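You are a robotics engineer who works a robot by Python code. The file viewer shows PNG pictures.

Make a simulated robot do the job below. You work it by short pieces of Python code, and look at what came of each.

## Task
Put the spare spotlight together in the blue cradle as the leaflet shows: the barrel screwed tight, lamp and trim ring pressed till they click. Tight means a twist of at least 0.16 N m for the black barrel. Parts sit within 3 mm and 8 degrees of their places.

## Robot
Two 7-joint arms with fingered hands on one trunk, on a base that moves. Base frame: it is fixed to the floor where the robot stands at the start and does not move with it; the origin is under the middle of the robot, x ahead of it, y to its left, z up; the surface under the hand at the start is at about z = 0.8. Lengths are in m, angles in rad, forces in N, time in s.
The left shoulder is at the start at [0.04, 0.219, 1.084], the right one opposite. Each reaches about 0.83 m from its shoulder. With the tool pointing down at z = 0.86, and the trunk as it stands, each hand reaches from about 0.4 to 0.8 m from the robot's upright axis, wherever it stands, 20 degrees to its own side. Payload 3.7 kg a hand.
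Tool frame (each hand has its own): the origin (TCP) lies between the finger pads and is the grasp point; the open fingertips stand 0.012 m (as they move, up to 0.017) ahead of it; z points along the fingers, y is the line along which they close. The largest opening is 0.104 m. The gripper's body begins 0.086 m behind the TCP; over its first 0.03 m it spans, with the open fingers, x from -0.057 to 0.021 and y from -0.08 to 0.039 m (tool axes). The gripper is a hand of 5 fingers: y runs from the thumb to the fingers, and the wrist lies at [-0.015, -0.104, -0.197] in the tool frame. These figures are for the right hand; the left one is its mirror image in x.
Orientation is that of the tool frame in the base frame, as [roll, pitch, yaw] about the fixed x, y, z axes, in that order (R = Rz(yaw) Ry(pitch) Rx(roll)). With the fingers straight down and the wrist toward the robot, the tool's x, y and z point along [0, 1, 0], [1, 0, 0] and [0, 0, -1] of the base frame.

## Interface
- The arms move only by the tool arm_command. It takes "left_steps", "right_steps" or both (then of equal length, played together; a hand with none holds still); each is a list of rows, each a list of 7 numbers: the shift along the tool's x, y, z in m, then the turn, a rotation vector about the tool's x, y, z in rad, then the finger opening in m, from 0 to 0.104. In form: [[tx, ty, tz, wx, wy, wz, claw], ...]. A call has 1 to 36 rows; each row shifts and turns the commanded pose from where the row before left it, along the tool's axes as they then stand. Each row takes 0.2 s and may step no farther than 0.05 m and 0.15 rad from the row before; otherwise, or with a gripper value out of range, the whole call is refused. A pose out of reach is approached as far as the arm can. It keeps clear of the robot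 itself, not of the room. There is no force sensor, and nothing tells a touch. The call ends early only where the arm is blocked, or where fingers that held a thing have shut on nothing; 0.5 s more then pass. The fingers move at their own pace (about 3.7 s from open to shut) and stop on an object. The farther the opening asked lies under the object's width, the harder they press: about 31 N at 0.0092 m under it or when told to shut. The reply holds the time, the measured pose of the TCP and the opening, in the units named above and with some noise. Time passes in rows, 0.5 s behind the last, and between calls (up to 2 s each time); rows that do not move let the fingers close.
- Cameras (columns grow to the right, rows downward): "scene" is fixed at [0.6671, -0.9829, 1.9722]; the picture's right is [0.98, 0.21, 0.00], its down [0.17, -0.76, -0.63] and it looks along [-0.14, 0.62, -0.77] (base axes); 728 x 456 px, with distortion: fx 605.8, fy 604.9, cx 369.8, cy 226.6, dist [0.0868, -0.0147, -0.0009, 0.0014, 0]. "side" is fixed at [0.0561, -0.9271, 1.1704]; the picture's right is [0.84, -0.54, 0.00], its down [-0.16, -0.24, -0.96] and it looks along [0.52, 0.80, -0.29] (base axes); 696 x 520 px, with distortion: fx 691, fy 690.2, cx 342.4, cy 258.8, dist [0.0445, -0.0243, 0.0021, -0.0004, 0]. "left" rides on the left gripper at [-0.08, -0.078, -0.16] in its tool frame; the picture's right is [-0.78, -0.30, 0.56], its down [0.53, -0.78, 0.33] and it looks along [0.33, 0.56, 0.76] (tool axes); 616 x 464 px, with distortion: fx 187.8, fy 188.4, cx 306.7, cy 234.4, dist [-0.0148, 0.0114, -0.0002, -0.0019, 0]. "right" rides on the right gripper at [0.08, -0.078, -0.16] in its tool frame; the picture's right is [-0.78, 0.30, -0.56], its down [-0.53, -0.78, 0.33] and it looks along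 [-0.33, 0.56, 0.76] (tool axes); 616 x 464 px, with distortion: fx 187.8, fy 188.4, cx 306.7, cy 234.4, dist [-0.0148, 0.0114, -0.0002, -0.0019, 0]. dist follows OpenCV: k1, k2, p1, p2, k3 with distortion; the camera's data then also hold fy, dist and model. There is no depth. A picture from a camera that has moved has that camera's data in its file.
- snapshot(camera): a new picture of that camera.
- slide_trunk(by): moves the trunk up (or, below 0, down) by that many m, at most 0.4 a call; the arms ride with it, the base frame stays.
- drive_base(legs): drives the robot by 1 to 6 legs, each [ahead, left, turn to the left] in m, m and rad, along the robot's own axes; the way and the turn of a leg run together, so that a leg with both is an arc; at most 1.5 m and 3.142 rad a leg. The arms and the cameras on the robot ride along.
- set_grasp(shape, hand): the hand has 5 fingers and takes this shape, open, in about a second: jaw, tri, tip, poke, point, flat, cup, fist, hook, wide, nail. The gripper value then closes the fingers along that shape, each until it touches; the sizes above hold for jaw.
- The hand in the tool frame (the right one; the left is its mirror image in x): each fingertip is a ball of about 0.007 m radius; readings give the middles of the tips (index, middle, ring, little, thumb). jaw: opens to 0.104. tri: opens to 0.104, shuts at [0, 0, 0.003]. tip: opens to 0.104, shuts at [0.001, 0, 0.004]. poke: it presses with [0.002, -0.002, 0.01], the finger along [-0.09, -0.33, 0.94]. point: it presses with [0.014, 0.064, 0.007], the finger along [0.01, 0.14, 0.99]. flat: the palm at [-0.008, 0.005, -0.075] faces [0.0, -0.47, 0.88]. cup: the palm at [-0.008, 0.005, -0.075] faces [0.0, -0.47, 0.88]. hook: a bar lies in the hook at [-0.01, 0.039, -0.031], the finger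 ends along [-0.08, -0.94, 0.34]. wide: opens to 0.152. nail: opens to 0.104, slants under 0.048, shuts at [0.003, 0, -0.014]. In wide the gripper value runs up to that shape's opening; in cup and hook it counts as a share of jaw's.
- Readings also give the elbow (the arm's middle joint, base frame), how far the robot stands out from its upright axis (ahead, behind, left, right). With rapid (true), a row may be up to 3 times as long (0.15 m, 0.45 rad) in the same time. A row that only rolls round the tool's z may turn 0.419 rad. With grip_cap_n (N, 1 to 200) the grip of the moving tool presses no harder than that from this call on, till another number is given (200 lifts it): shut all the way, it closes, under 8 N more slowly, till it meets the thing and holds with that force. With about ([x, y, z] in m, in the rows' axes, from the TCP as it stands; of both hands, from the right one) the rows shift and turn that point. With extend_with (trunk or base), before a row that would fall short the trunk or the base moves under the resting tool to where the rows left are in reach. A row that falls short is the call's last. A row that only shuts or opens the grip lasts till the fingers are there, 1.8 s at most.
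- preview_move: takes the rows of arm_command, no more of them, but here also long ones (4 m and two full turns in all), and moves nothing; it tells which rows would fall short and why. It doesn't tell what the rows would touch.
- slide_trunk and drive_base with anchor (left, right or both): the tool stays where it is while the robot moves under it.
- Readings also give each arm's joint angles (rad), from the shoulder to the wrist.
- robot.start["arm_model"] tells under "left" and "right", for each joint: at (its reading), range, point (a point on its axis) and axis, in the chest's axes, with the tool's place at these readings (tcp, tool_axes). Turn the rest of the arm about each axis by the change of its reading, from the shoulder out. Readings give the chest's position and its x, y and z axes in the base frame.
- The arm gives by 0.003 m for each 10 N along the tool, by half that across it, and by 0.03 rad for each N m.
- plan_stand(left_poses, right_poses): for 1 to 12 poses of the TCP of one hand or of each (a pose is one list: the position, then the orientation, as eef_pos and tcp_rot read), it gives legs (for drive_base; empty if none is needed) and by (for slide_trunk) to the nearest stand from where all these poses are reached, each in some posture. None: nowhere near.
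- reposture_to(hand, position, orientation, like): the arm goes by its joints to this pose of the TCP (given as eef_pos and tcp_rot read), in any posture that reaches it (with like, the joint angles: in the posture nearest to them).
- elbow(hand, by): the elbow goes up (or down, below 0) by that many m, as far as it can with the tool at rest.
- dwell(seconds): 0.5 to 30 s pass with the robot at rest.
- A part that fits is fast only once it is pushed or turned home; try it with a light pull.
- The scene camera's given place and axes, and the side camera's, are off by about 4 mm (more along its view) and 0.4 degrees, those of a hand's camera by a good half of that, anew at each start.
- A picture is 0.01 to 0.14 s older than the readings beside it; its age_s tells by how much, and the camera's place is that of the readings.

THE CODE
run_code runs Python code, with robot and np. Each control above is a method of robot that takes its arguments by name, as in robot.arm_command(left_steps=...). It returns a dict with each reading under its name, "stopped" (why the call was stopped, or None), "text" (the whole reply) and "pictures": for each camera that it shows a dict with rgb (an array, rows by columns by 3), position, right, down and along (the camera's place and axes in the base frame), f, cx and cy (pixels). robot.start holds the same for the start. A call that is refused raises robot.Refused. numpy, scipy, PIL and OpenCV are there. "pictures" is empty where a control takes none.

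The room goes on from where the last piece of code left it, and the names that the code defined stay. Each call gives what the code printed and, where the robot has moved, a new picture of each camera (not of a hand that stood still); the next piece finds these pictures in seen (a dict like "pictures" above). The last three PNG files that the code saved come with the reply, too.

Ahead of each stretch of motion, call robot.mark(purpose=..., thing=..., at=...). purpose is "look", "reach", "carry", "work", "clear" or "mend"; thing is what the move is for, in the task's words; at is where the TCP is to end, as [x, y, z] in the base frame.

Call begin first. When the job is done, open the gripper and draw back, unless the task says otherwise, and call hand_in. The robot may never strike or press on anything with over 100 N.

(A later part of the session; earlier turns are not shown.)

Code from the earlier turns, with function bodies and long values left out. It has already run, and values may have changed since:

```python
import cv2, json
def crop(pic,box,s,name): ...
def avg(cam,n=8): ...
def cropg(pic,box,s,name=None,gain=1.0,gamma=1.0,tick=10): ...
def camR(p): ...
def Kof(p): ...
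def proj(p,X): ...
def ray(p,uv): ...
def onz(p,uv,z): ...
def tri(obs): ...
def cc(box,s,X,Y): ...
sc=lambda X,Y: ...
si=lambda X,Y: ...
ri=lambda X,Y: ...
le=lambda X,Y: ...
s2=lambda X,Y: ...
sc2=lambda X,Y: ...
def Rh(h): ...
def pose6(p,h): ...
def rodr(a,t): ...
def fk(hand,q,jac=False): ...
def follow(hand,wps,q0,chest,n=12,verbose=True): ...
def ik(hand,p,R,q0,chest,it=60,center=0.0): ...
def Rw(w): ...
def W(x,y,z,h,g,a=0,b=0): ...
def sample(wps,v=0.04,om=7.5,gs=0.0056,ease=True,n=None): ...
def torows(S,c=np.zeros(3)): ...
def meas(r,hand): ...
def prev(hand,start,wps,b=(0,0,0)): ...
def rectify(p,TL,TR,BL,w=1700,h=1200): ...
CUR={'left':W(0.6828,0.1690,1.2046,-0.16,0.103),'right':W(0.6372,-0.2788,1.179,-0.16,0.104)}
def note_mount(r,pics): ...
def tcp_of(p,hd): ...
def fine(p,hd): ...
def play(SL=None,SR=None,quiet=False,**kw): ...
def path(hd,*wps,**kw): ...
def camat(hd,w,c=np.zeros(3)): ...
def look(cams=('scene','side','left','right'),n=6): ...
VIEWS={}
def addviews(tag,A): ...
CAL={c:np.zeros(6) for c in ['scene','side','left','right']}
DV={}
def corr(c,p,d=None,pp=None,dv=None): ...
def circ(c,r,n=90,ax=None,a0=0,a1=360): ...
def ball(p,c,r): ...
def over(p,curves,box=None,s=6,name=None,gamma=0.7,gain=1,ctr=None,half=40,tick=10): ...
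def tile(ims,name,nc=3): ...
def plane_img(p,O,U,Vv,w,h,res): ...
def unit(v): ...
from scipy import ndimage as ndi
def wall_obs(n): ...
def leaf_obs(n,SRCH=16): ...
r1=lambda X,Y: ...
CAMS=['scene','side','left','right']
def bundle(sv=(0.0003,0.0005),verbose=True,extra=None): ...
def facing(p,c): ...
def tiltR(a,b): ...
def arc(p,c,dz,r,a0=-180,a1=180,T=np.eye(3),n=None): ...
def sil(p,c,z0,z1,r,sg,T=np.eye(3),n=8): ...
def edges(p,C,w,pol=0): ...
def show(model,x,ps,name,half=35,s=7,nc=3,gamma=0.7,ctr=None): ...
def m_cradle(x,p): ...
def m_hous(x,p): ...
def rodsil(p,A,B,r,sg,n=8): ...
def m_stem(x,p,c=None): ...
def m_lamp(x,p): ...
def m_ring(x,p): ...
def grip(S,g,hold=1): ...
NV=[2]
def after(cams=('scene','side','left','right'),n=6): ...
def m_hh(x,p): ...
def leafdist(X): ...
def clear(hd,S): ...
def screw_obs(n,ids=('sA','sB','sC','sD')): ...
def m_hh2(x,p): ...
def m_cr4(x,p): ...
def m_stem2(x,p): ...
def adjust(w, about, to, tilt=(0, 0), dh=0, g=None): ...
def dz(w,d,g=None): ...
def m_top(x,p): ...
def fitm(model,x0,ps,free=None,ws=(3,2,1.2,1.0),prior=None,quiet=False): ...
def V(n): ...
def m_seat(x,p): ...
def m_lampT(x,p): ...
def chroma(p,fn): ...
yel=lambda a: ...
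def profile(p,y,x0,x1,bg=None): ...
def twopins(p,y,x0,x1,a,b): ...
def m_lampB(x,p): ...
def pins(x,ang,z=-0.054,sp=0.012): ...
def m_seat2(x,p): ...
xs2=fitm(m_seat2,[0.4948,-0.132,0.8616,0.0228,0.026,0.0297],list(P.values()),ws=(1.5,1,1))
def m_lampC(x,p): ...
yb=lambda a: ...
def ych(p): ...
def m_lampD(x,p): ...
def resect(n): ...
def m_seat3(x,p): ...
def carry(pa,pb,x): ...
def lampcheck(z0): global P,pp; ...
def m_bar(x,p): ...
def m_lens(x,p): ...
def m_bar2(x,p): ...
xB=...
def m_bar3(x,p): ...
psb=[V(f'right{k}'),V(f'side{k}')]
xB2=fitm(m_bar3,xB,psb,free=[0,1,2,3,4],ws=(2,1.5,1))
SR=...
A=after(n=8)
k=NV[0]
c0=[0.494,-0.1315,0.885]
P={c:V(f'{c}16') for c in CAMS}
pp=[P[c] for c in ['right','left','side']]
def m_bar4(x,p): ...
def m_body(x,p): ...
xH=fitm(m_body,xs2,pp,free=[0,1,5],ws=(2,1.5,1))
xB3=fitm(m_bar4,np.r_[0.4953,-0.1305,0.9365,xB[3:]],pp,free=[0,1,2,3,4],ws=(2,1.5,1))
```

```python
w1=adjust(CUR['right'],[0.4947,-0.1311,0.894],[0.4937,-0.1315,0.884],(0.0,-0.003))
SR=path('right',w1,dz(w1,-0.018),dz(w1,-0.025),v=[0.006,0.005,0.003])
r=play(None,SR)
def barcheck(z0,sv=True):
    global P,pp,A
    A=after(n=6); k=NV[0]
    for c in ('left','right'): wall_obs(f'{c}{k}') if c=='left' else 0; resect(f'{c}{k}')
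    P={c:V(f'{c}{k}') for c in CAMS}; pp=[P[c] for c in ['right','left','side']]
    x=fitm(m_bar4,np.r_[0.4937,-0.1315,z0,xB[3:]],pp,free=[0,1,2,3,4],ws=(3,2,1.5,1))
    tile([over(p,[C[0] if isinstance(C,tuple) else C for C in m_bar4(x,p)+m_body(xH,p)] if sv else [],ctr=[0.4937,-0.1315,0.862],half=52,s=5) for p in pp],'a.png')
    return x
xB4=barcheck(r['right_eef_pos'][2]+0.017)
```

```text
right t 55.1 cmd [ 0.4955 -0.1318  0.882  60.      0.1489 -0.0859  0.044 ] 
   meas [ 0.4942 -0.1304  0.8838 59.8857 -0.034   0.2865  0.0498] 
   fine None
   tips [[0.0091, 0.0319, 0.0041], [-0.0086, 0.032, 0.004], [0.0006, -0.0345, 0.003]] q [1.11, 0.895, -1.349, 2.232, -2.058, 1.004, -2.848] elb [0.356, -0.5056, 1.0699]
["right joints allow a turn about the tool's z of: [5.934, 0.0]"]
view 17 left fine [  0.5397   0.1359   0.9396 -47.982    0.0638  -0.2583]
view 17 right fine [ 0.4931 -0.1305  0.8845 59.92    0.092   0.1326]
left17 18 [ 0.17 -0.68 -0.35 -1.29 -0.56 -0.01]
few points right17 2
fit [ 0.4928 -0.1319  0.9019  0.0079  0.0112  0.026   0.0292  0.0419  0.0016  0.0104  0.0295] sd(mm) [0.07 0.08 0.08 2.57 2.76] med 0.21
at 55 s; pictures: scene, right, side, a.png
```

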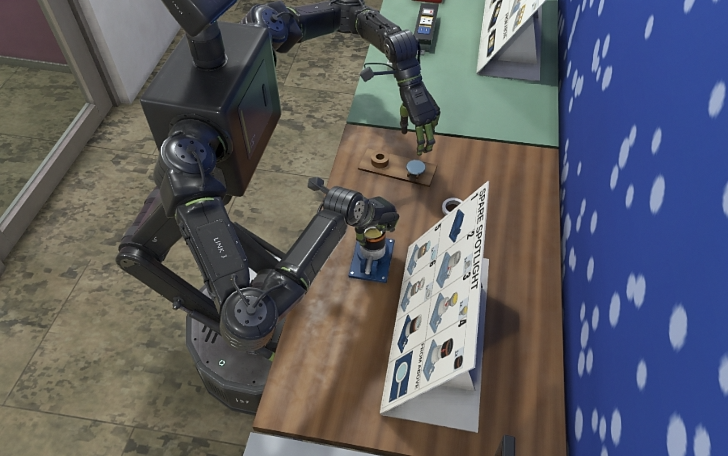

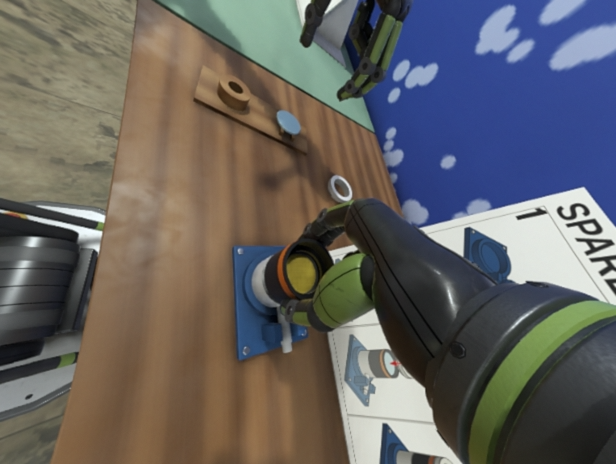

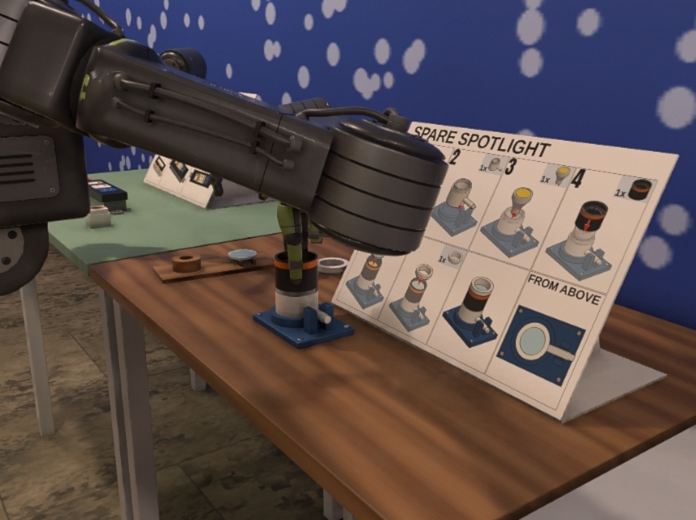

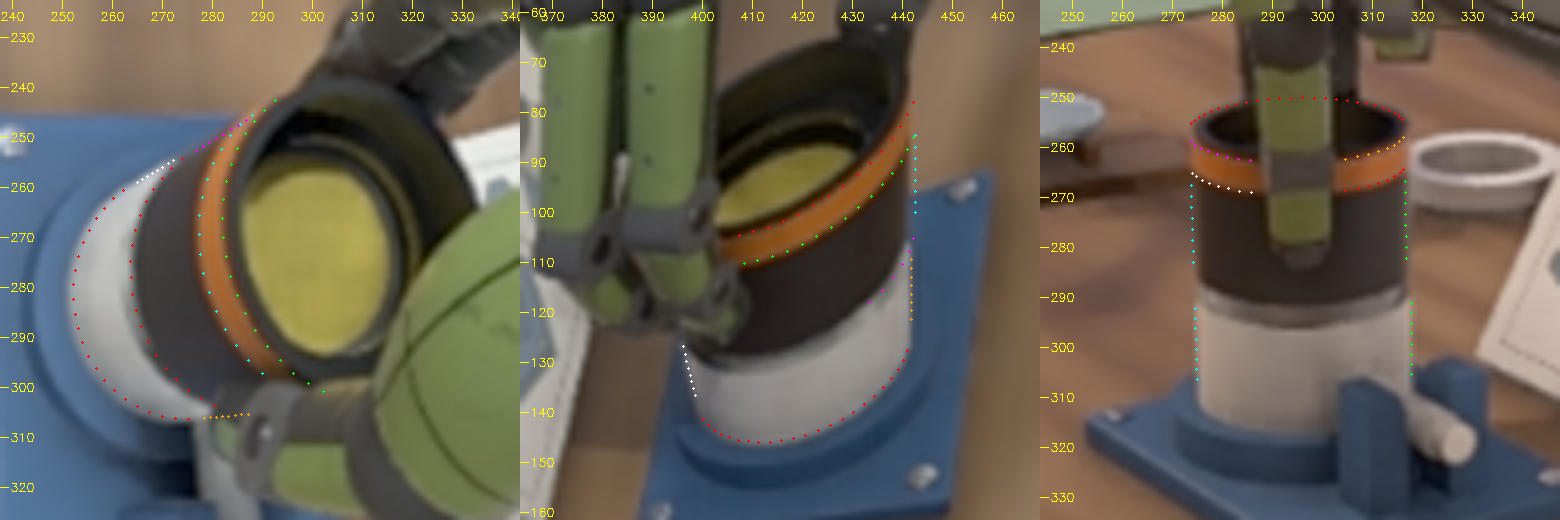

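```python
robot.mark(purpose='work',thing='black barrel',at=[0.4937,-0.1315,0.883])
SR=path('right',W(0.496,-0.1318,0.8818,45,0.044),W(0.496,-0.1318,0.881,-70,0.044),om=8)
print(len(SR),robot.preview_move(right_steps=torows(SR))['text'].split('\n')[0])
r=play(None,SR,grip_cap_n=12)
def gap(n):
    # height of the barrel's lower edge in the side picture, relative to the seated housing
    p=V(n); return fitm(lambda x,p:[(arc(p,[0.4937,-0.1315,x[0]],0,0.0292,-45,45),1)],[gap.z],[p],ws=(2,1.5,1),quiet=True)[0]
gap.z=0.860; print(gap('side17'))
A=after(); k=NV[0]; print(gap(f'side{k}'))
def triple(k,name='a.png'): tile([over(V(f'{c}{k}'),[],ctr=[0.4937,-0.1315,0.862],half=52,s=5) for c in ['right','left','side']],name)
triple(k)
```

```text
19 every row is in reach
right t 59.1 cmd [  0.496   -0.1318   0.881  -70.       0.       0.       0.044 ] 
   meas [  0.4939  -0.1306   0.882  -70.0035  -0.2058  -0.1719   0.0502] 
   fine None
   tips [[0.0091, 0.0319, 0.0041], [-0.0086, 0.032, 0.004], [0.0008, -0.0341, 0.0027]] q [1.545, 0.222, -1.831, 1.963, -1.805, 1.977, -0.171] elb [0.4734, -0.3201, 1.1524]
["right joints allow a turn about the tool's z of: [3.665, -2.269]"]
0.8601389552649175
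view 18 left fine [  0.5392   0.1372   0.9391 -48.0435   0.0955  -0.3304]
view 18 right fine [  0.4934  -0.1294   0.8837 -70.1729  -0.311   -0.0551]
0.8596726848283146
at 59 s; pictures: scene, right, side, a.png
```

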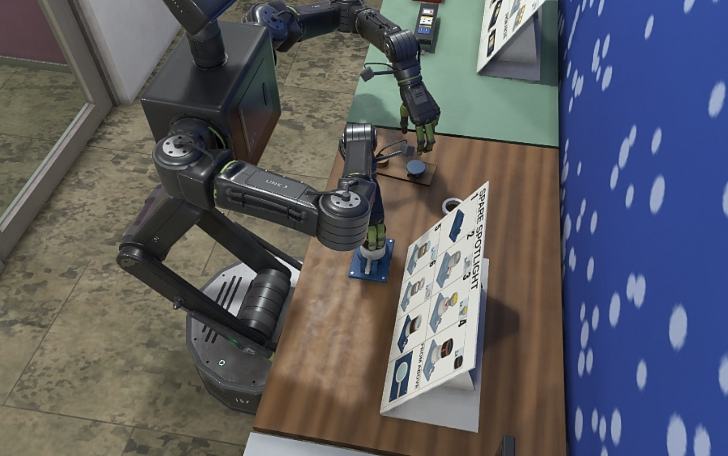

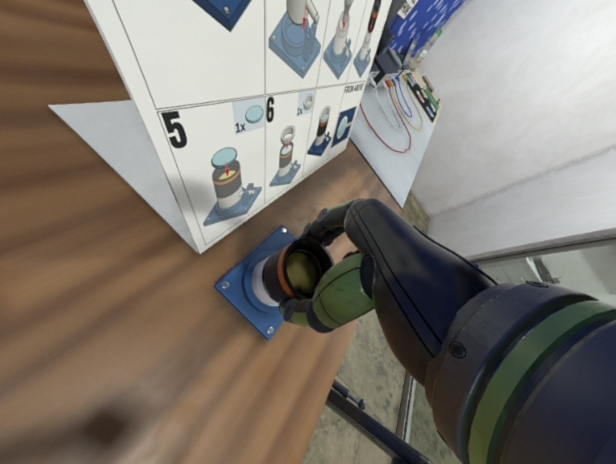

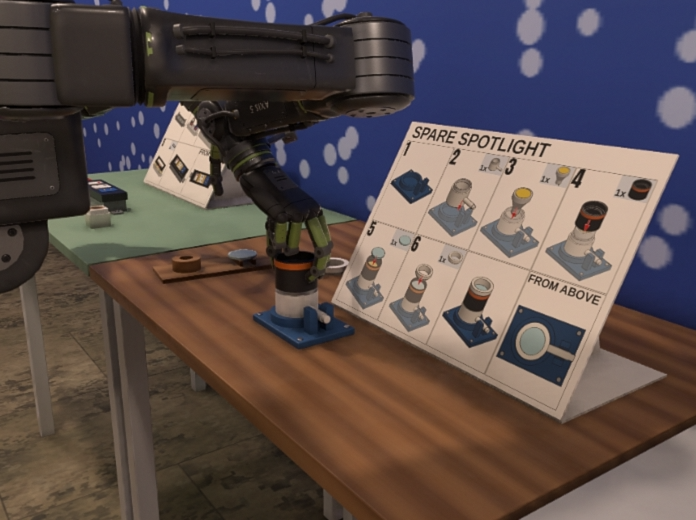

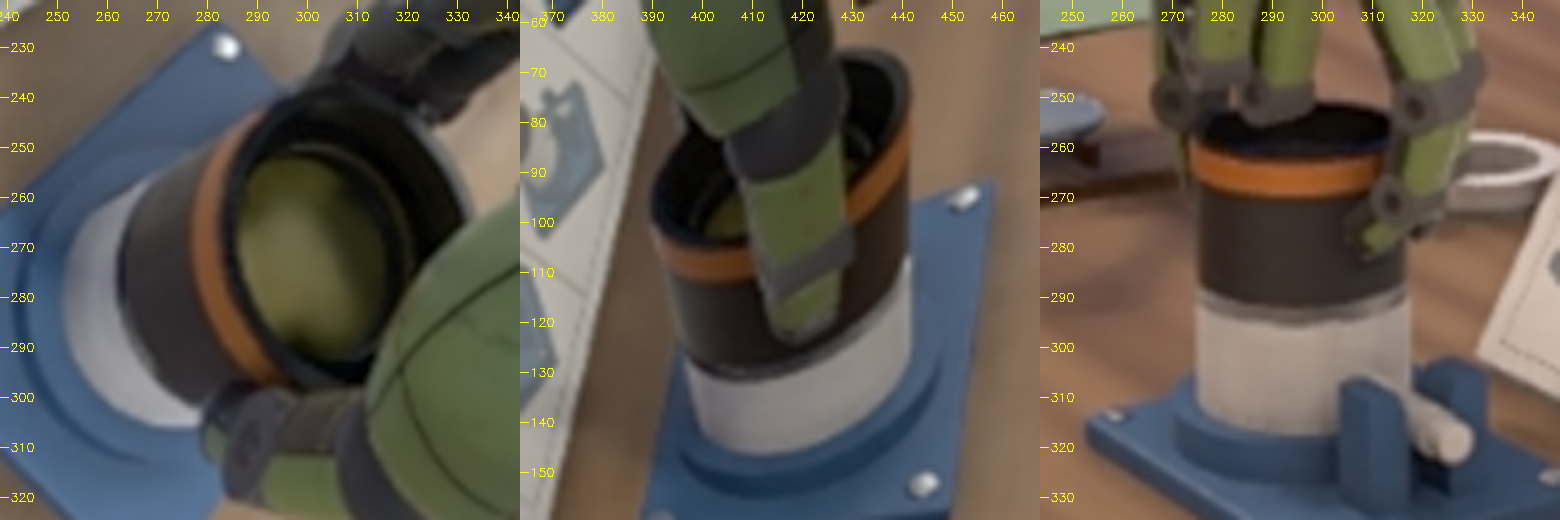

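```python
import matplotlib
def prof(n,a0=-30,a1=10):
    p=V(n); zs=np.arange(0.848,0.905,0.0001); out=[]
    g=ndi.spline_filter(p['rgb'].mean(2))
    for z in zs:
        u=proj(p,arc(p,[0.4937,-0.1315,z],0,0.0292,a0,a1,n=20)); out.append(ndi.map_coordinates(g,[u[:,1],u[:,0]],prefilter=False).mean())
    return zs,np.array(out)
def stack(ns,name='b.png'): tile([cropg(V(n),(268,250,335,328),7,gamma=0.7,tick=5) for n in ns],name,3)
for n in ['side14','side17','side18']:
    zs,g=prof(n); print(n,g[:160:5].round())
stack(['side14','side17','side18'])
```

```text
Traceback (most recent call last):
  File "code46", line 2, in <module>
    import matplotlib
ModuleNotFoundError: No module named 'matplotlib'
at 59 s; pictures: none, as the robot has not moved
```

```python
def prof(n,a0=-30,a1=10):
    p=V(n); zs=np.arange(0.848,0.905,0.0001); out=[]
    g=ndi.spline_filter(p['rgb'].mean(2))
    for z in zs:
        u=proj(p,arc(p,[0.4937,-0.1315,z],0,0.0292,a0,a1,n=20)); out.append(ndi.map_coordinates(g,[u[:,1],u[:,0]],prefilter=False).mean())
    return zs,np.array(out)
def stack(ns,name='b.png'): tile([cropg(V(n),(268,250,335,328),7,gamma=0.7,tick=10) for n in ns],name,3)
for n in ['side14','side17','side18']:
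    zs,g=prof(n); print(n,g[:160:5].round())
stack(['side14','side17','side18'])
```

```text
side14 [115. 116. 116. 116. 117. 117. 117. 118. 119. 119. 118. 116. 112. 106.  97.  87.  80.  76.  75.  75.  75.  76.  77.  77.  78.  79.  79.  77.  72.  66.  58.
  52.]
side17 [ 95.  96.  96.  97.  97.  97.  98. 100. 101.  99.  89.  74.  59.  49.  45.  45.  46.  47.  49.  49.  50.  49.  47.  42.  36.  28.  22.  19.  18.  18.  18.
  18.]
side18 [122. 122. 123. 124. 125. 126. 127. 129. 129. 129. 125. 117. 107.  95.  83.  72.  64.  58.  57.  57.  57.  55.  49.  42.  34.  28.  24.  23.  23.  24.  24.
  24.]
at 59 s; pictures: b.png
```

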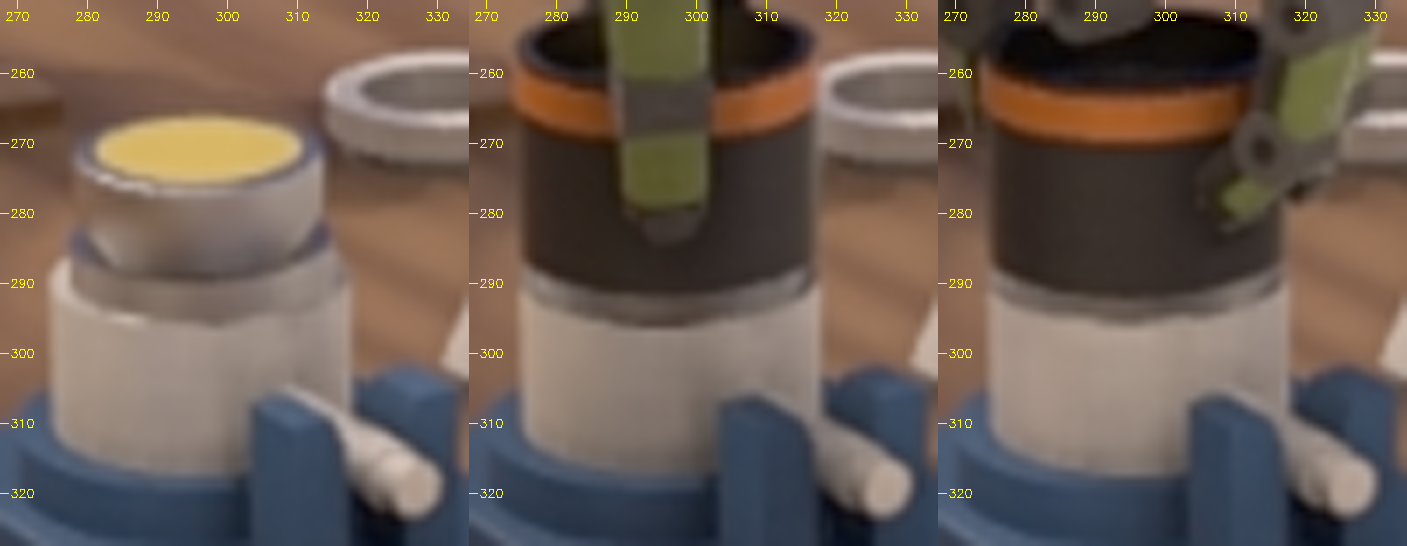

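```python
def back_rows(w,h1=60,g=0.070):
    a=w.copy(); a[6]=g; S=[w,a]
    wg=np.array([0.42,0.8,1,1,1,1,1,0.85,0.6,0.3]); hs=w[3]+np.cumsum(wg)/wg.sum()*(h1-w[3])
    for i,h in enumerate(hs):
        b=a.copy(); b[3]=h
        if i==len(hs)-1: b[:2]=[0.4962,-0.1322]; b[6]=g-0.005
        S.append(b)
    return np.array(S)
def stroke(h1=-70,dn=0.0018,cap=12,rise=0.0008):
    S=back_rows(CUR['right']); S[-1,2]+=rise; S=grip(S,0.044,0); w=S[-1]
    f=(60-h1)/130
    T=sample([w,W(0.4962,-0.1323,w[2]-0.0009,48,0.044),W(0.4962,-0.1322-0.001*f,w[2]-0.0009-(dn-0.0009)*f,h1,0.044)],om=8.3)
    return play(None,np.vstack([S,T[1:]]),grip_cap_n=cap)
def gaps(n):
    zs,g=prof(n); d=np.gradient(g); i=np.argmin(d[(zs>0.85)&(zs<0.857)]); 
    top=zs>0.885; j=np.argmax(np.where((zs>0.880)&(zs<0.894),d,-1e9)); print(n,'band lower edge %.4f'%zs[j],g[30:150:5].round())
gaps('side17');gaps('side18')
r=stroke(rise=0.0015)
A=after(); k=NV[0]; gaps(f'side{k}'); triple(k)
```

```text
side17 band lower edge 0.8904 [ 98. 100. 101.  99.  89.  74.  59.  49.  45.  45.  46.  47.  49.  49.  50.  49.  47.  42.  36.  28.  22.  19.  18.  18.]
side18 band lower edge 0.8913 [127. 129. 129. 129. 125. 117. 107.  95.  83.  72.  64.  58.  57.  57.  57.  55.  49.  42.  34.  28.  24.  23.  23.  24.]
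right t 67.2 cmd [  0.4962  -0.1332   0.8807 -70.       0.       0.       0.044 ] 
   meas [  0.4955  -0.1314   0.8825 -70.0608  -0.1485  -0.1719   0.0501] 
   fine None
   tips [[0.0087, 0.0309, 0.0043], [-0.0086, 0.032, 0.004], [-0.0003, -0.0345, 0.0034]] q [1.689, 0.176, -1.97, 1.965, -1.7, 1.819, -0.141] elb [0.4782, -0.3099, 1.192]
["right joints allow a turn about the tool's z of: [3.665, -2.269]"]
view 19 left fine [  0.5391   0.137    0.9389 -48.0502   0.1341  -0.3577]
view 19 right fine [  0.4943  -0.1308   0.8832 -70.1018  -0.1269  -0.0974]
side19 band lower edge 0.8901 [127. 128. 129. 128. 121. 109.  96.  83.  72.  63.  58.  55.  53.  50.  46.  40.  33.  27.  24.  23.  23.  23.  23.  23.]
at 67 s; pictures: scene, side, a.png
```

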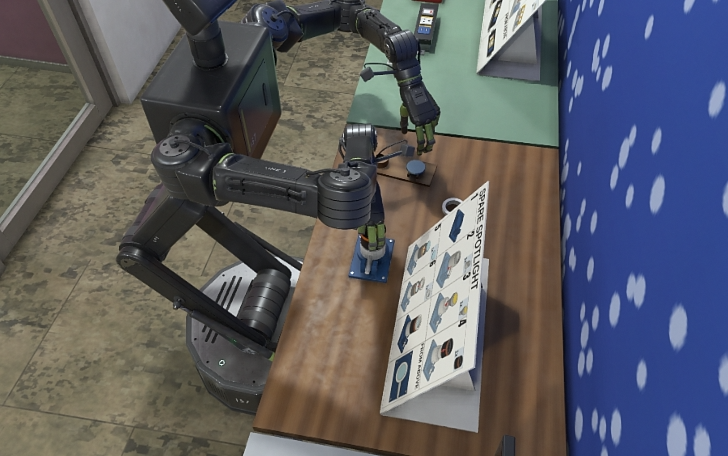

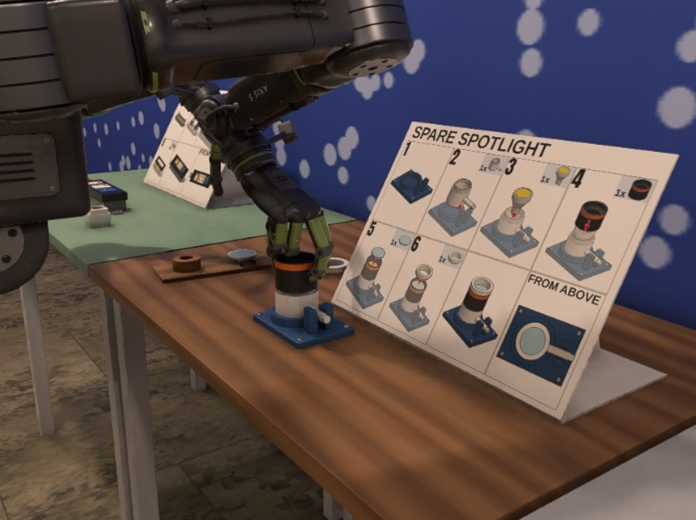

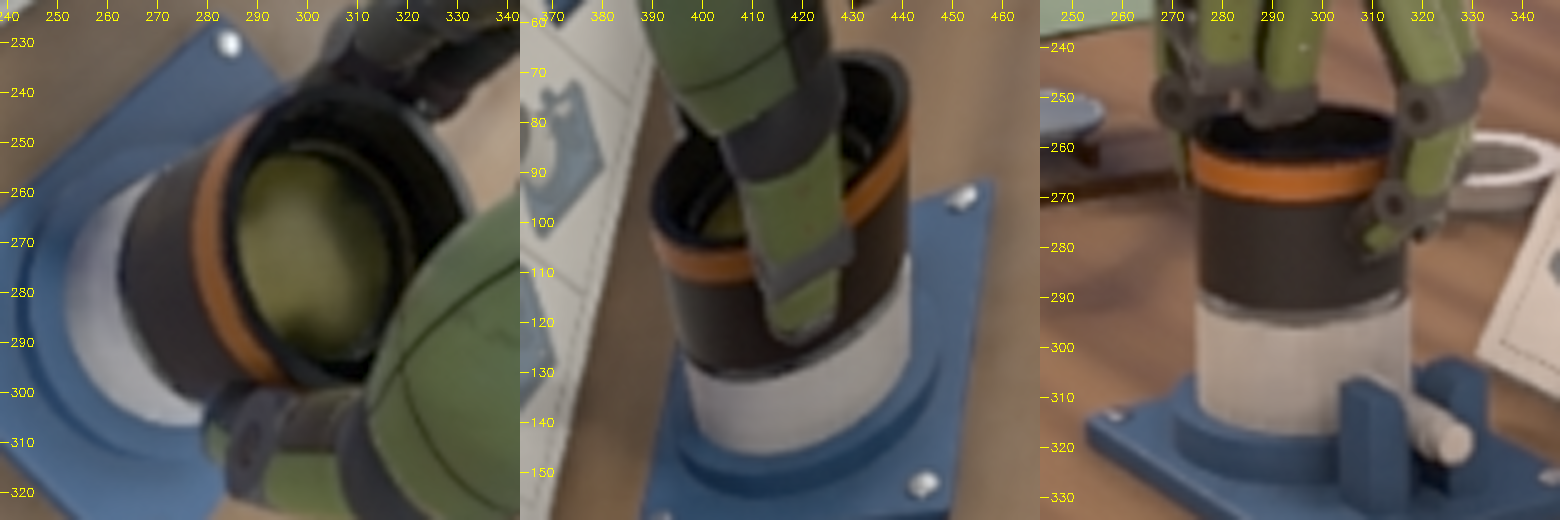

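```python
for i in range(2):
    r=stroke(rise=0.0011)
    A=after(); k=NV[0]; gaps(f'side{k}')
    if r['stopped'] or abs(meas(r,'right')[3]+70)>0.4: break
triple(k); stack([f'side{j}' for j in range(k-2,k+1)])
```

```text
right t 75.0 cmd [  0.4962  -0.1332   0.88   -70.       0.       0.       0.044 ] 
   meas [  0.4949  -0.1327   0.8823 -70.3476  -0.1485   0.0573   0.0506] 
   fine None
   tips [[0.0086, 0.0321, 0.0041], [-0.0086, 0.032, 0.004], [-0.0009, -0.0346, 0.0029]] q [1.691, 0.18, -1.969, 1.967, -1.698, 1.82, -0.138] elb [0.4752, -0.309, 1.1928]
["right joints allow a turn about the tool's z of: [3.665, -2.269]"]
view 20 left fine [  0.5391   0.1373   0.9392 -48.0511   0.0922  -0.347 ]
view 20 right fine [  0.4951  -0.1313   0.8827 -70.3345  -0.1136   0.0409]
side20 band lower edge 0.8896 [127. 129. 130. 128. 120. 107.  93.  80.  70.  62.  57.  54.  50.  44.  38.  32.  27.  24.  23.  23.  23.  23.  23.  23.]
right t 83.7 cmd [  0.4962  -0.1332   0.8793 -70.       0.       0.       0.044 ] 
   meas [  0.4931  -0.1334   0.8817 -70.2904  -0.2631   0.0573   0.0505] 
   fine None
   tips [[0.0094, 0.0307, 0.0043], [-0.0086, 0.032, 0.004], [0.0008, -0.0357, 0.0027]] q [1.689, 0.182, -1.969, 1.972, -1.702, 1.82, -0.138] elb [0.4744, -0.3077, 1.1928]
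["right joints allow a turn about the tool's z of: [3.665, -2.269]"]
view 21 left fine [  0.5392   0.1375   0.9392 -48.0337   0.09    -0.3581]
view 21 right fine [  0.4934  -0.1318   0.882  -70.2999  -0.1735  -0.0832]
side21 band lower edge 0.8883 [129. 131. 132. 127. 114.  97.  80.  67.  58.  52.  47.  43.  37.  31.  26.  23.  23.  23.  23.  23.  23.  23.  24.  24.]
at 84 s; pictures: scene, side, a.png, b.png
```

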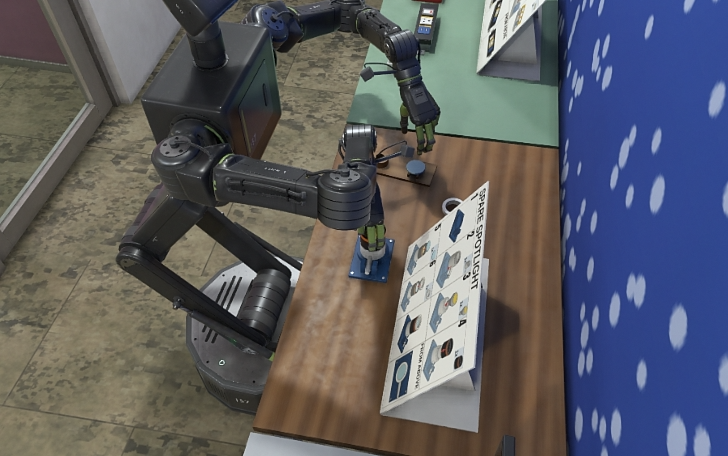

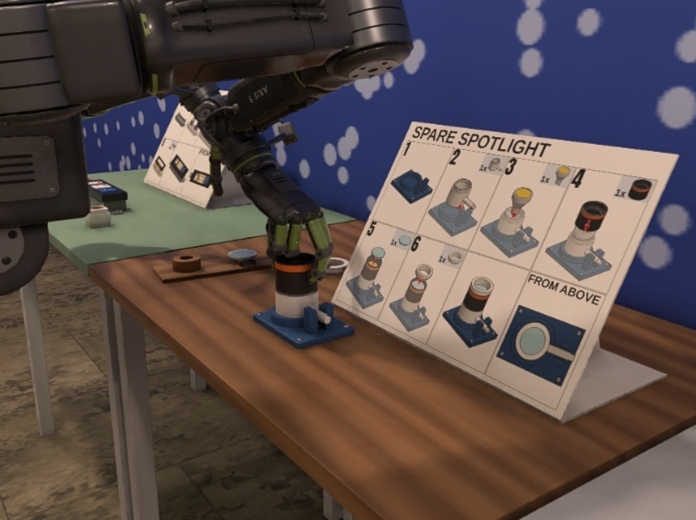

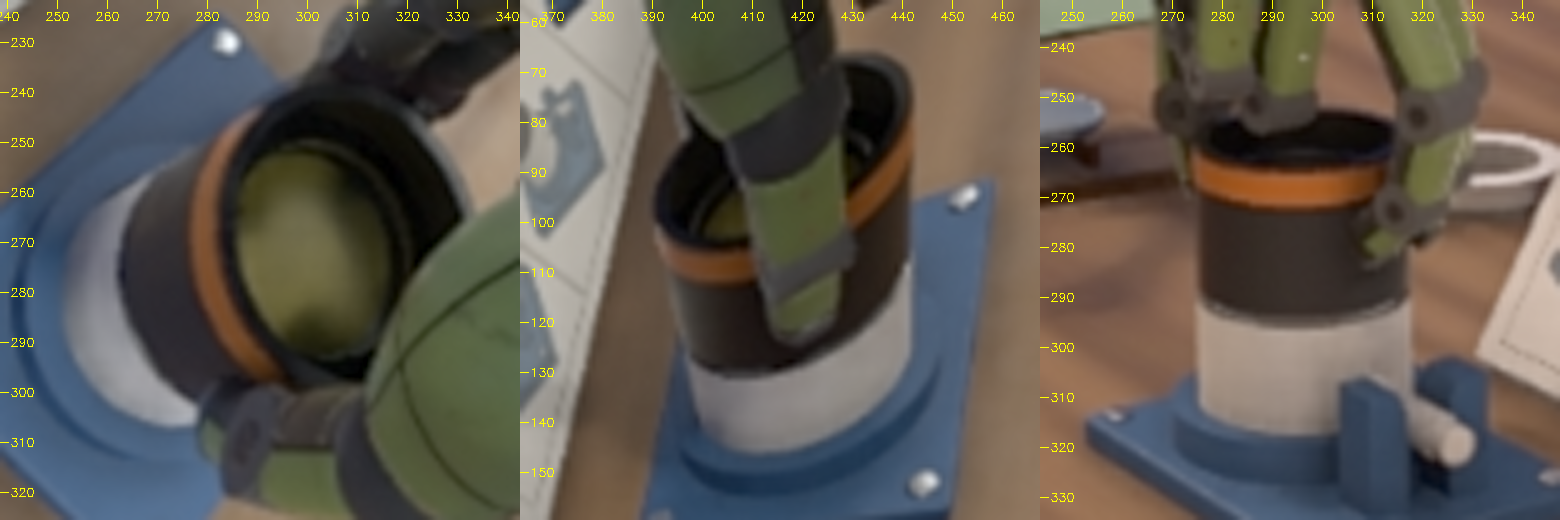

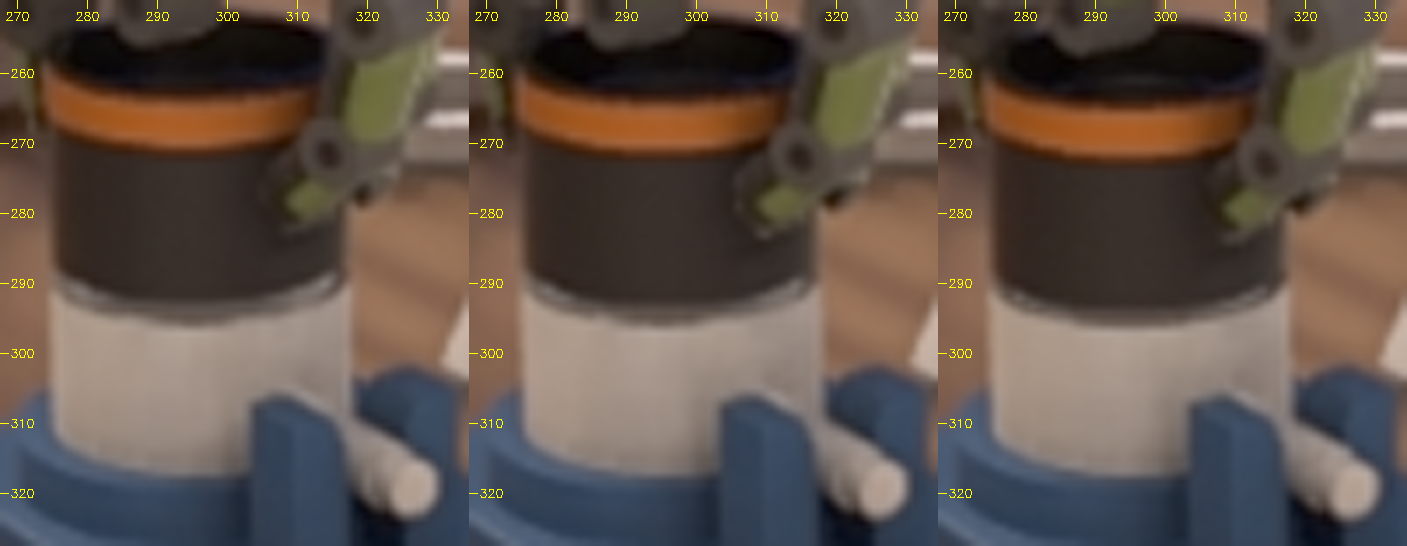

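```python
def stemx(n):
    a=VIEWS['side21'][1]['rgb'].mean(2).astype(np.float32)[314:324,323:331]; b=VIEWS[n][1]['rgb'].mean(2).astype(np.float32)[309:329,316:338]
    M=cv2.matchTemplate(cv2.resize(b,None,fx=8,fy=8,interpolation=cv2.INTER_CUBIC),cv2.resize(a,None,fx=8,fy=8,interpolation=cv2.INTER_CUBIC),cv2.TM_CCOEFF_NORMED); y,x=np.unravel_index(M.argmax(),M.shape); return x/8-7,y/8-5
for i in range(3):
    r=stroke(rise=0.0011)
    A=after(); k=NV[0]; gaps(f'side{k}'); sx=stemx(f'side{k}'); print('stem',sx)
    if r['stopped'] or meas(r,'right')[3]+70>0.3 or abs(sx[0])>0.8: break
triple(k); stack([f'side{j}' for j in range(k-2,k+1)])
```

```text
right t 91.6 cmd [  0.4962  -0.1332   0.8786 -70.       0.       0.       0.044 ] 
   meas [  0.4939  -0.1318   0.8809 -70.3476   0.034   -0.1146   0.0513] 
   fine None
   tips [[0.0088, 0.0333, 0.0042], [-0.0075, 0.0325, 0.003], [0.0002, -0.0343, 0.0037]] q [1.682, 0.183, -1.97, 1.97, -1.705, 1.819, -0.136] elb [0.4772, -0.3085, 1.1898]
["right joints allow a turn about the tool's z of: [3.665, -2.269]"]
view 22 left fine [  0.5391   0.1371   0.9392 -48.0549   0.0962  -0.3512]
view 22 right fine [  0.4935  -0.1321   0.8797 -70.238   -0.0206  -0.014 ]
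side22 band lower edge 0.8874 [127. 129. 129. 123. 109.  90.  72.  60.  53.  47.  39.  32.  26.  23.  22.  22.  23.  23.  23.  23.  23.  23.  23.  23.]
stem (np.float64(0.25), np.float64(0.25))
right t 99.5 cmd [  0.4962  -0.1332   0.8779 -70.       0.       0.       0.044 ] 
   meas [  0.4948  -0.1329   0.8814 -70.2901   0.0913   0.2292   0.0501] 
   fine None
   tips [[0.0087, 0.0324, 0.0036], [-0.0086, 0.0319, 0.0034], [0.0004, -0.035, 0.0032]] q [1.679, 0.187, -1.965, 1.972, -1.71, 1.822, -0.134] elb [0.4802, -0.3106, 1.1906]
["right joints allow a turn about the tool's z of: [3.665, -2.269]"]
view 23 left fine [  0.5392   0.137    0.9392 -48.0524   0.1039  -0.352 ]
view 23 right fine [  0.4936  -0.1333   0.8812 -70.4339   0.1588   0.1984]
side23 band lower edge 0.8868 [128. 130. 130. 123. 108.  87.  67.  51.  40.  32.  27.  24.  23.  22.  22.  23.  23.  23.  23.  23.  23.  23.  23.  23.]
stem (np.float64(0.25), np.float64(0.125))
right t 107.2 cmd [  0.4962  -0.1332   0.8772 -70.       0.       0.       0.044 ] 
   meas [  0.4943  -0.1319   0.8797 -70.5767  -0.0913  -0.0573   0.0514] 
   fine None
   tips [[0.0087, 0.0335, 0.0042], [-0.0093, 0.0331, 0.0029], [0.0002, -0.0338, 0.0029]] q [1.667, 0.187, -1.951, 1.965, -1.714, 1.841, -0.138] elb [0.477, -0.3128, 1.1833]
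["right joints allow a turn about the tool's z of: [3.665, -2.269]"]
view 24 left fine [  0.5392   0.137    0.9395 -48.0586   0.0811  -0.3323]
view 24 right fine [  0.4928  -0.1317   0.8796 -70.5473  -0.1775  -0.0868]
side24 band lower edge 0.8863 [128. 131. 131. 125. 108.  85.  60.  41.  28.  21.  19.  21.  22.  23.  23.  23.  23.  23.  23.  24.  24.  24.  24.  24.]
stem (np.float64(0.25), np.float64(0.25))
at 107 s; pictures: scene, side, a.png, b.png
```

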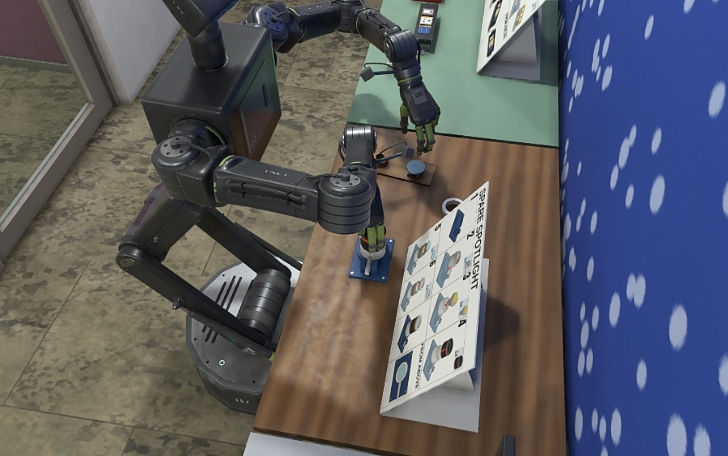

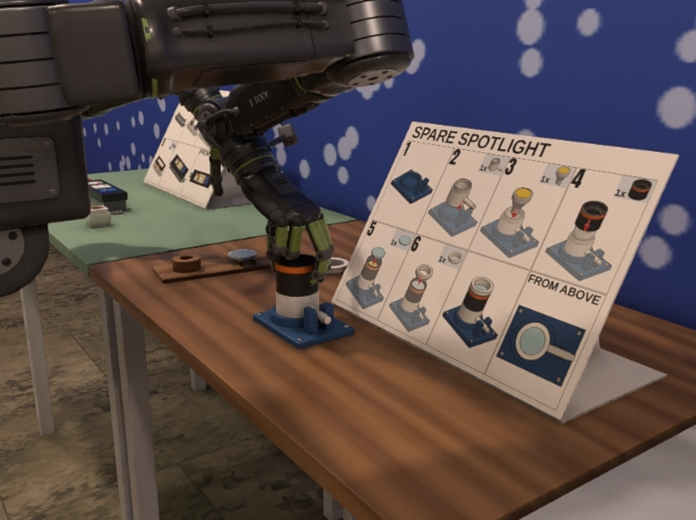

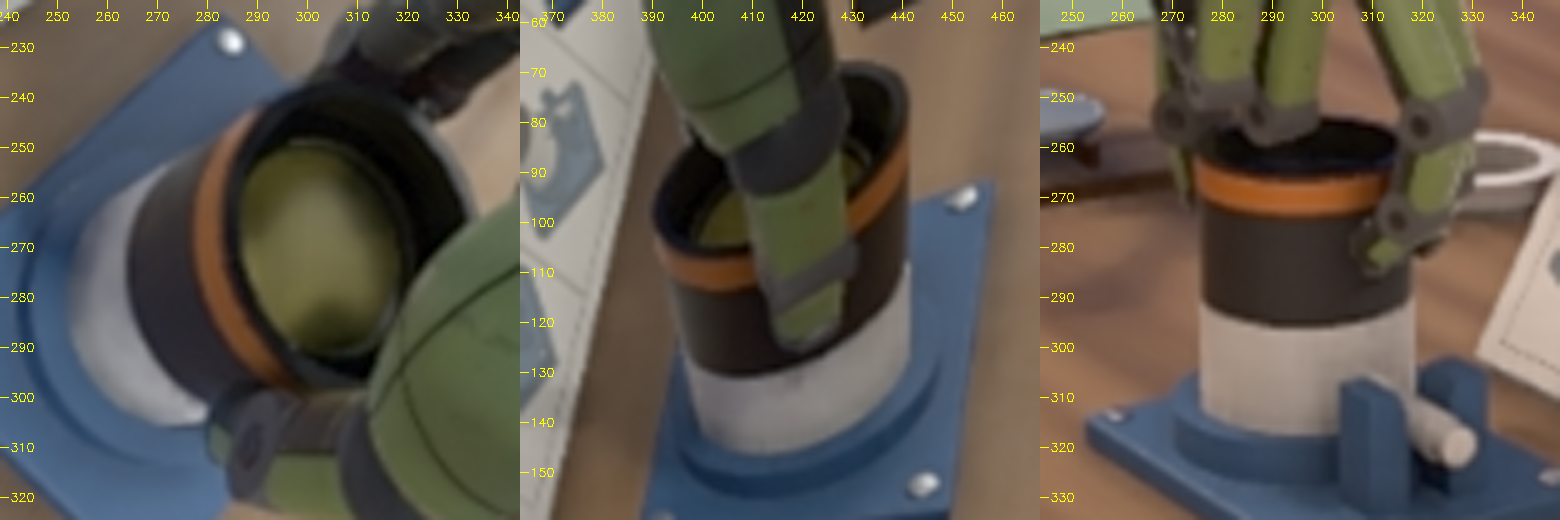

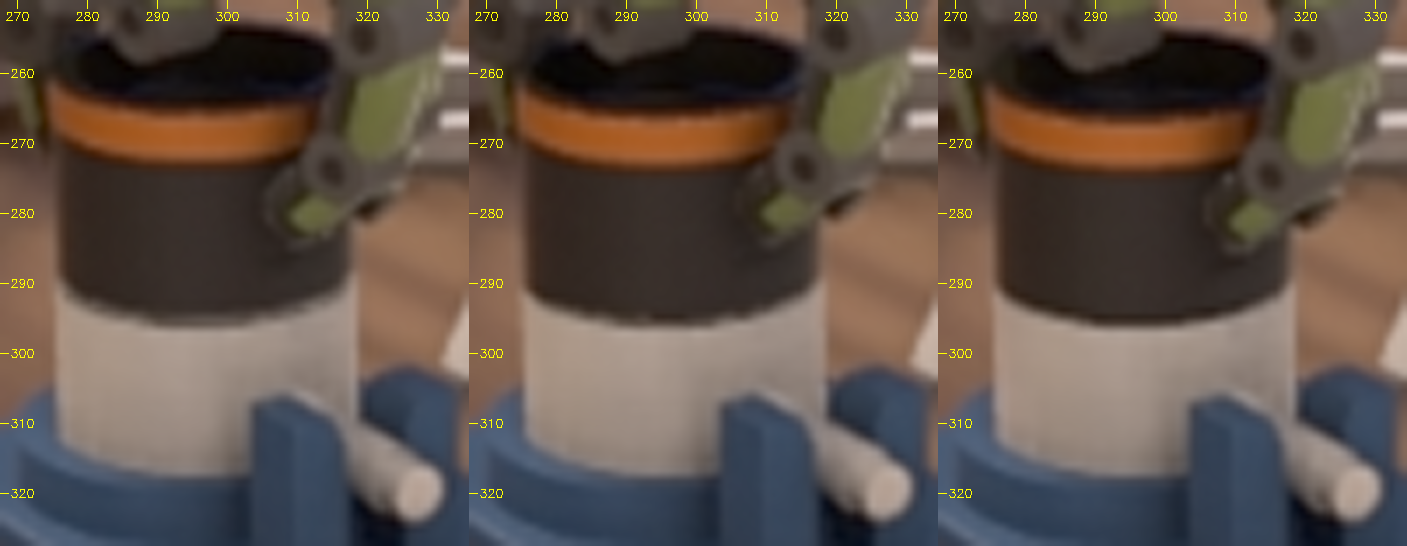

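```python
r=stroke(rise=0.0011,cap=10)
A=after(); k=NV[0]; gaps(f'side{k}'); sx=stemx(f'side{k}'); print('stem',sx)
triple(k); stack([f'side{j}' for j in range(k-2,k+1)])
```

```text
right t 115.1 cmd [  0.4962  -0.1332   0.8765 -70.       0.       0.       0.044 ] 
   meas [  0.4942  -0.1324   0.8795 -70.5768  -0.2058   0.0573   0.0512] 
   fine None
   tips [[0.0093, 0.0323, 0.0045], [-0.0082, 0.032, 0.0043], [-0.0004, -0.0349, 0.0023]] q [1.667, 0.185, -1.957, 1.967, -1.717, 1.838, -0.133] elb [0.4739, -0.3111, 1.186]
["right joints allow a turn about the tool's z of: [3.665, -2.269]"]
view 25 left fine [  0.5392   0.1371   0.9393 -48.0498   0.0918  -0.3503]
view 25 right fine [  0.4937  -0.1325   0.8795 -70.5972  -0.2093   0.1482]
side25 band lower edge 0.8855 [129. 132. 134. 131. 118.  99.  76.  55.  37.  26.  21.  20.  21.  22.  23.  23.  23.  23.  23.  23.  23.  23.  23.  23.]
stem (np.float64(0.125), np.float64(-0.25))
at 115 s; pictures: scene, side, a.png, b.png
```

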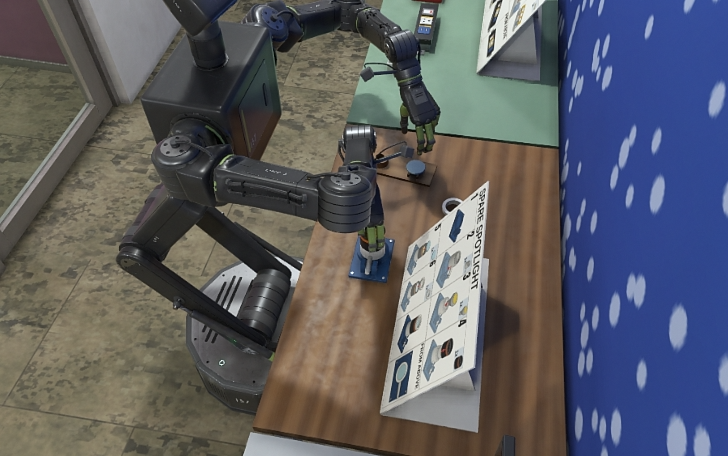

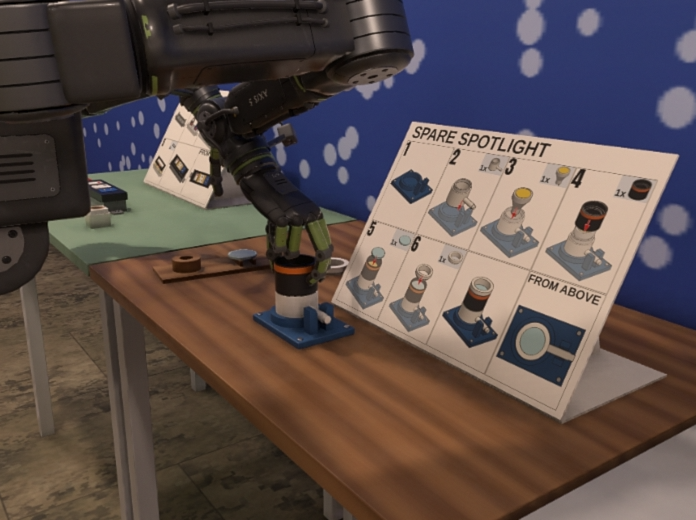

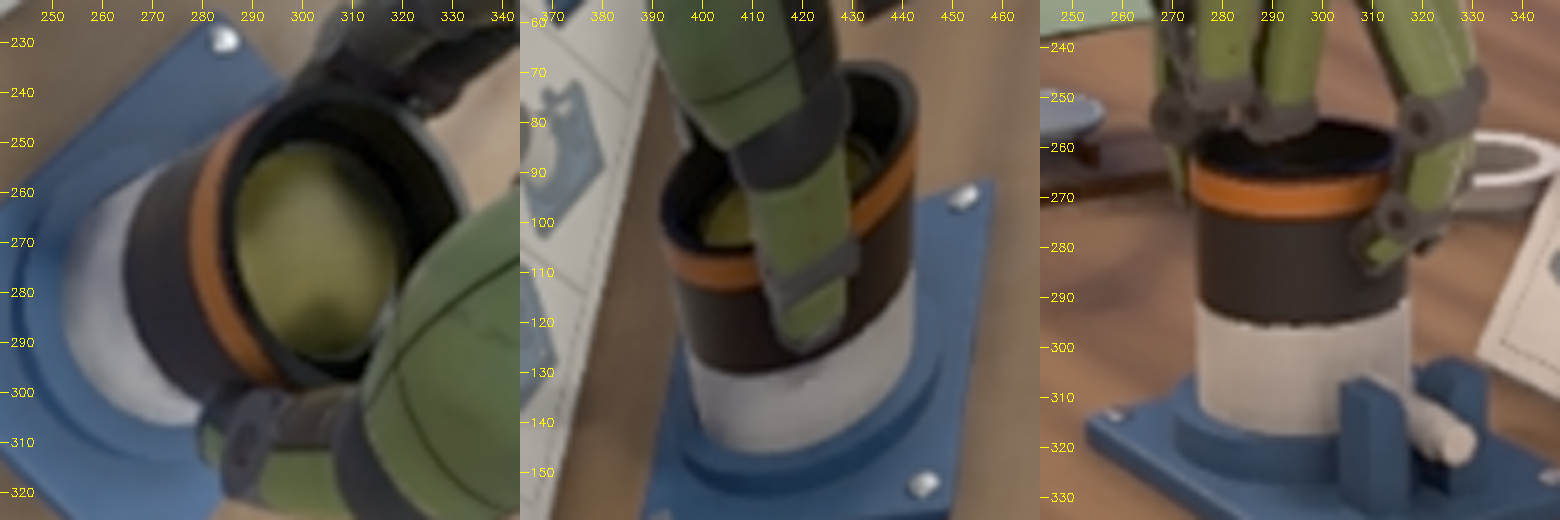

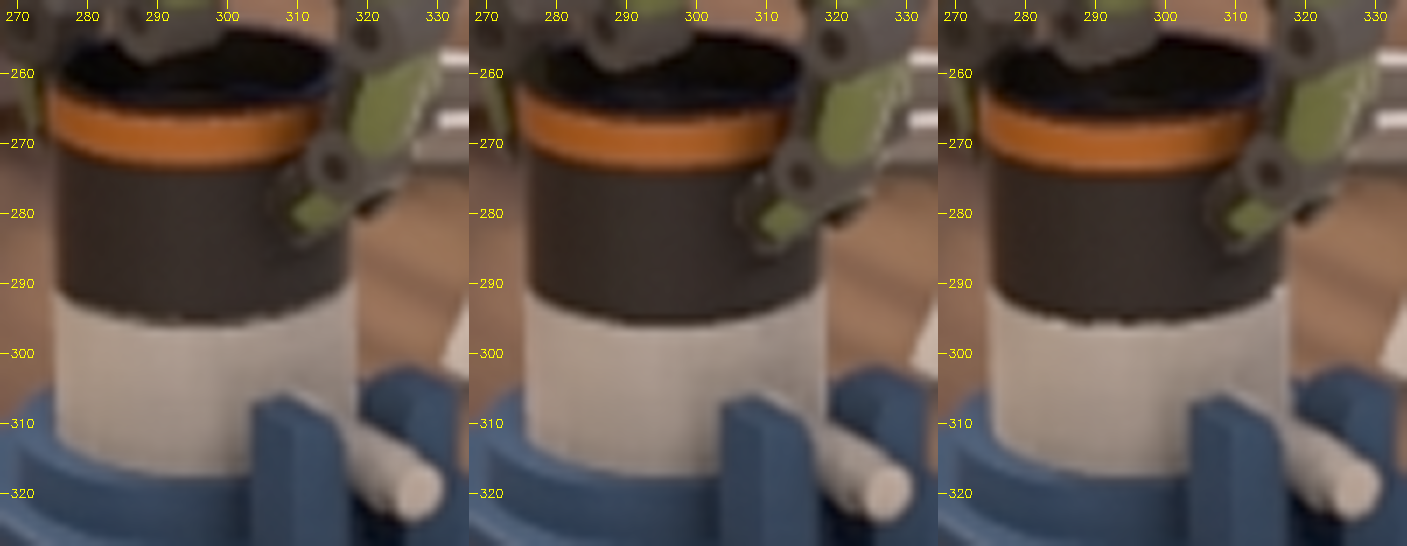

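```python
S=back_rows(CUR['right']); S[-1,2]+=0.0015; S=grip(S,0.044,0)
r=play(None,S,grip_cap_n=10); A=after(); k=NV[0]; print('stem',stemx(f'side{k}'))
w=CUR['right']
r=play(None,path('right',W(0.4962,-0.1323,w[2]-0.0009,48,0.044),W(0.4962,-0.1326,w[2]-0.0012,5,0.044),om=7))
A=after(); k=NV[0]; gaps(f'side{k}'); print('stem',stemx(f'side{k}'))
triple(k); stack([f'side{j}' for j in range(k-2,k+1)])
```

```text
right t 120.1 cmd [ 0.4962 -0.1322  0.878  60.      0.      0.      0.044 ] 
   meas [ 0.4939 -0.1311  0.8794 59.485   0.3204  0.1146  0.0516] 
   fine None
   tips [[0.0093, 0.0333, 0.004], [-0.0088, 0.0333, 0.0042], [0.0004, -0.0338, 0.003]] q [1.862, 0.764, -2.246, 2.229, -2.164, 0.513, -2.412] elb [0.393, -0.4768, 1.2206]
["right joints allow a turn about the tool's z of: [5.934, -0.175]"]
view 26 left fine [  0.5391   0.1346   0.9392 -48.0708   0.0261  -0.4079]
view 26 right fine [ 0.4946 -0.1303  0.879  59.6323  0.3007  0.1409]
stem (np.float64(-0.375), np.float64(-0.875))
right t 122.6 cmd [ 0.4962 -0.1326  0.8768  5.      0.      0.      0.044 ] 
   meas [ 0.4946 -0.1294  0.8794  5.1681 -0.0913  0.2292  0.05  ] 
   fine None
   tips [[0.0094, 0.0329, 0.0037], [-0.0079, 0.0338, 0.004], [-0.0019, -0.0326, 0.0029]] q [1.574, 0.606, -1.939, 2.372, -2.489, 1.443, -1.307] elb [0.4337, -0.4376, 1.1578]
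["right joints allow a turn about the tool's z of: [4.887, -1.047]"]
view 27 left fine [  0.5406   0.1363   0.9403 -47.9811  -0.0318  -0.356 ]
view 27 right fine [ 0.4944 -0.1286  0.8794  5.1442 -0.1127  0.3814]
side27 band lower edge 0.8858 [ 97.  98. 100.  99.  96.  89.  77.  61.  44.  31.  22.  17.  16.  17.  18.  18.  19.  19.  19.  19.  19.  19.  19.  19.]
stem (np.float64(-0.25), np.float64(0.5))
at 123 s; pictures: scene, right, side, a.png, b.png
```

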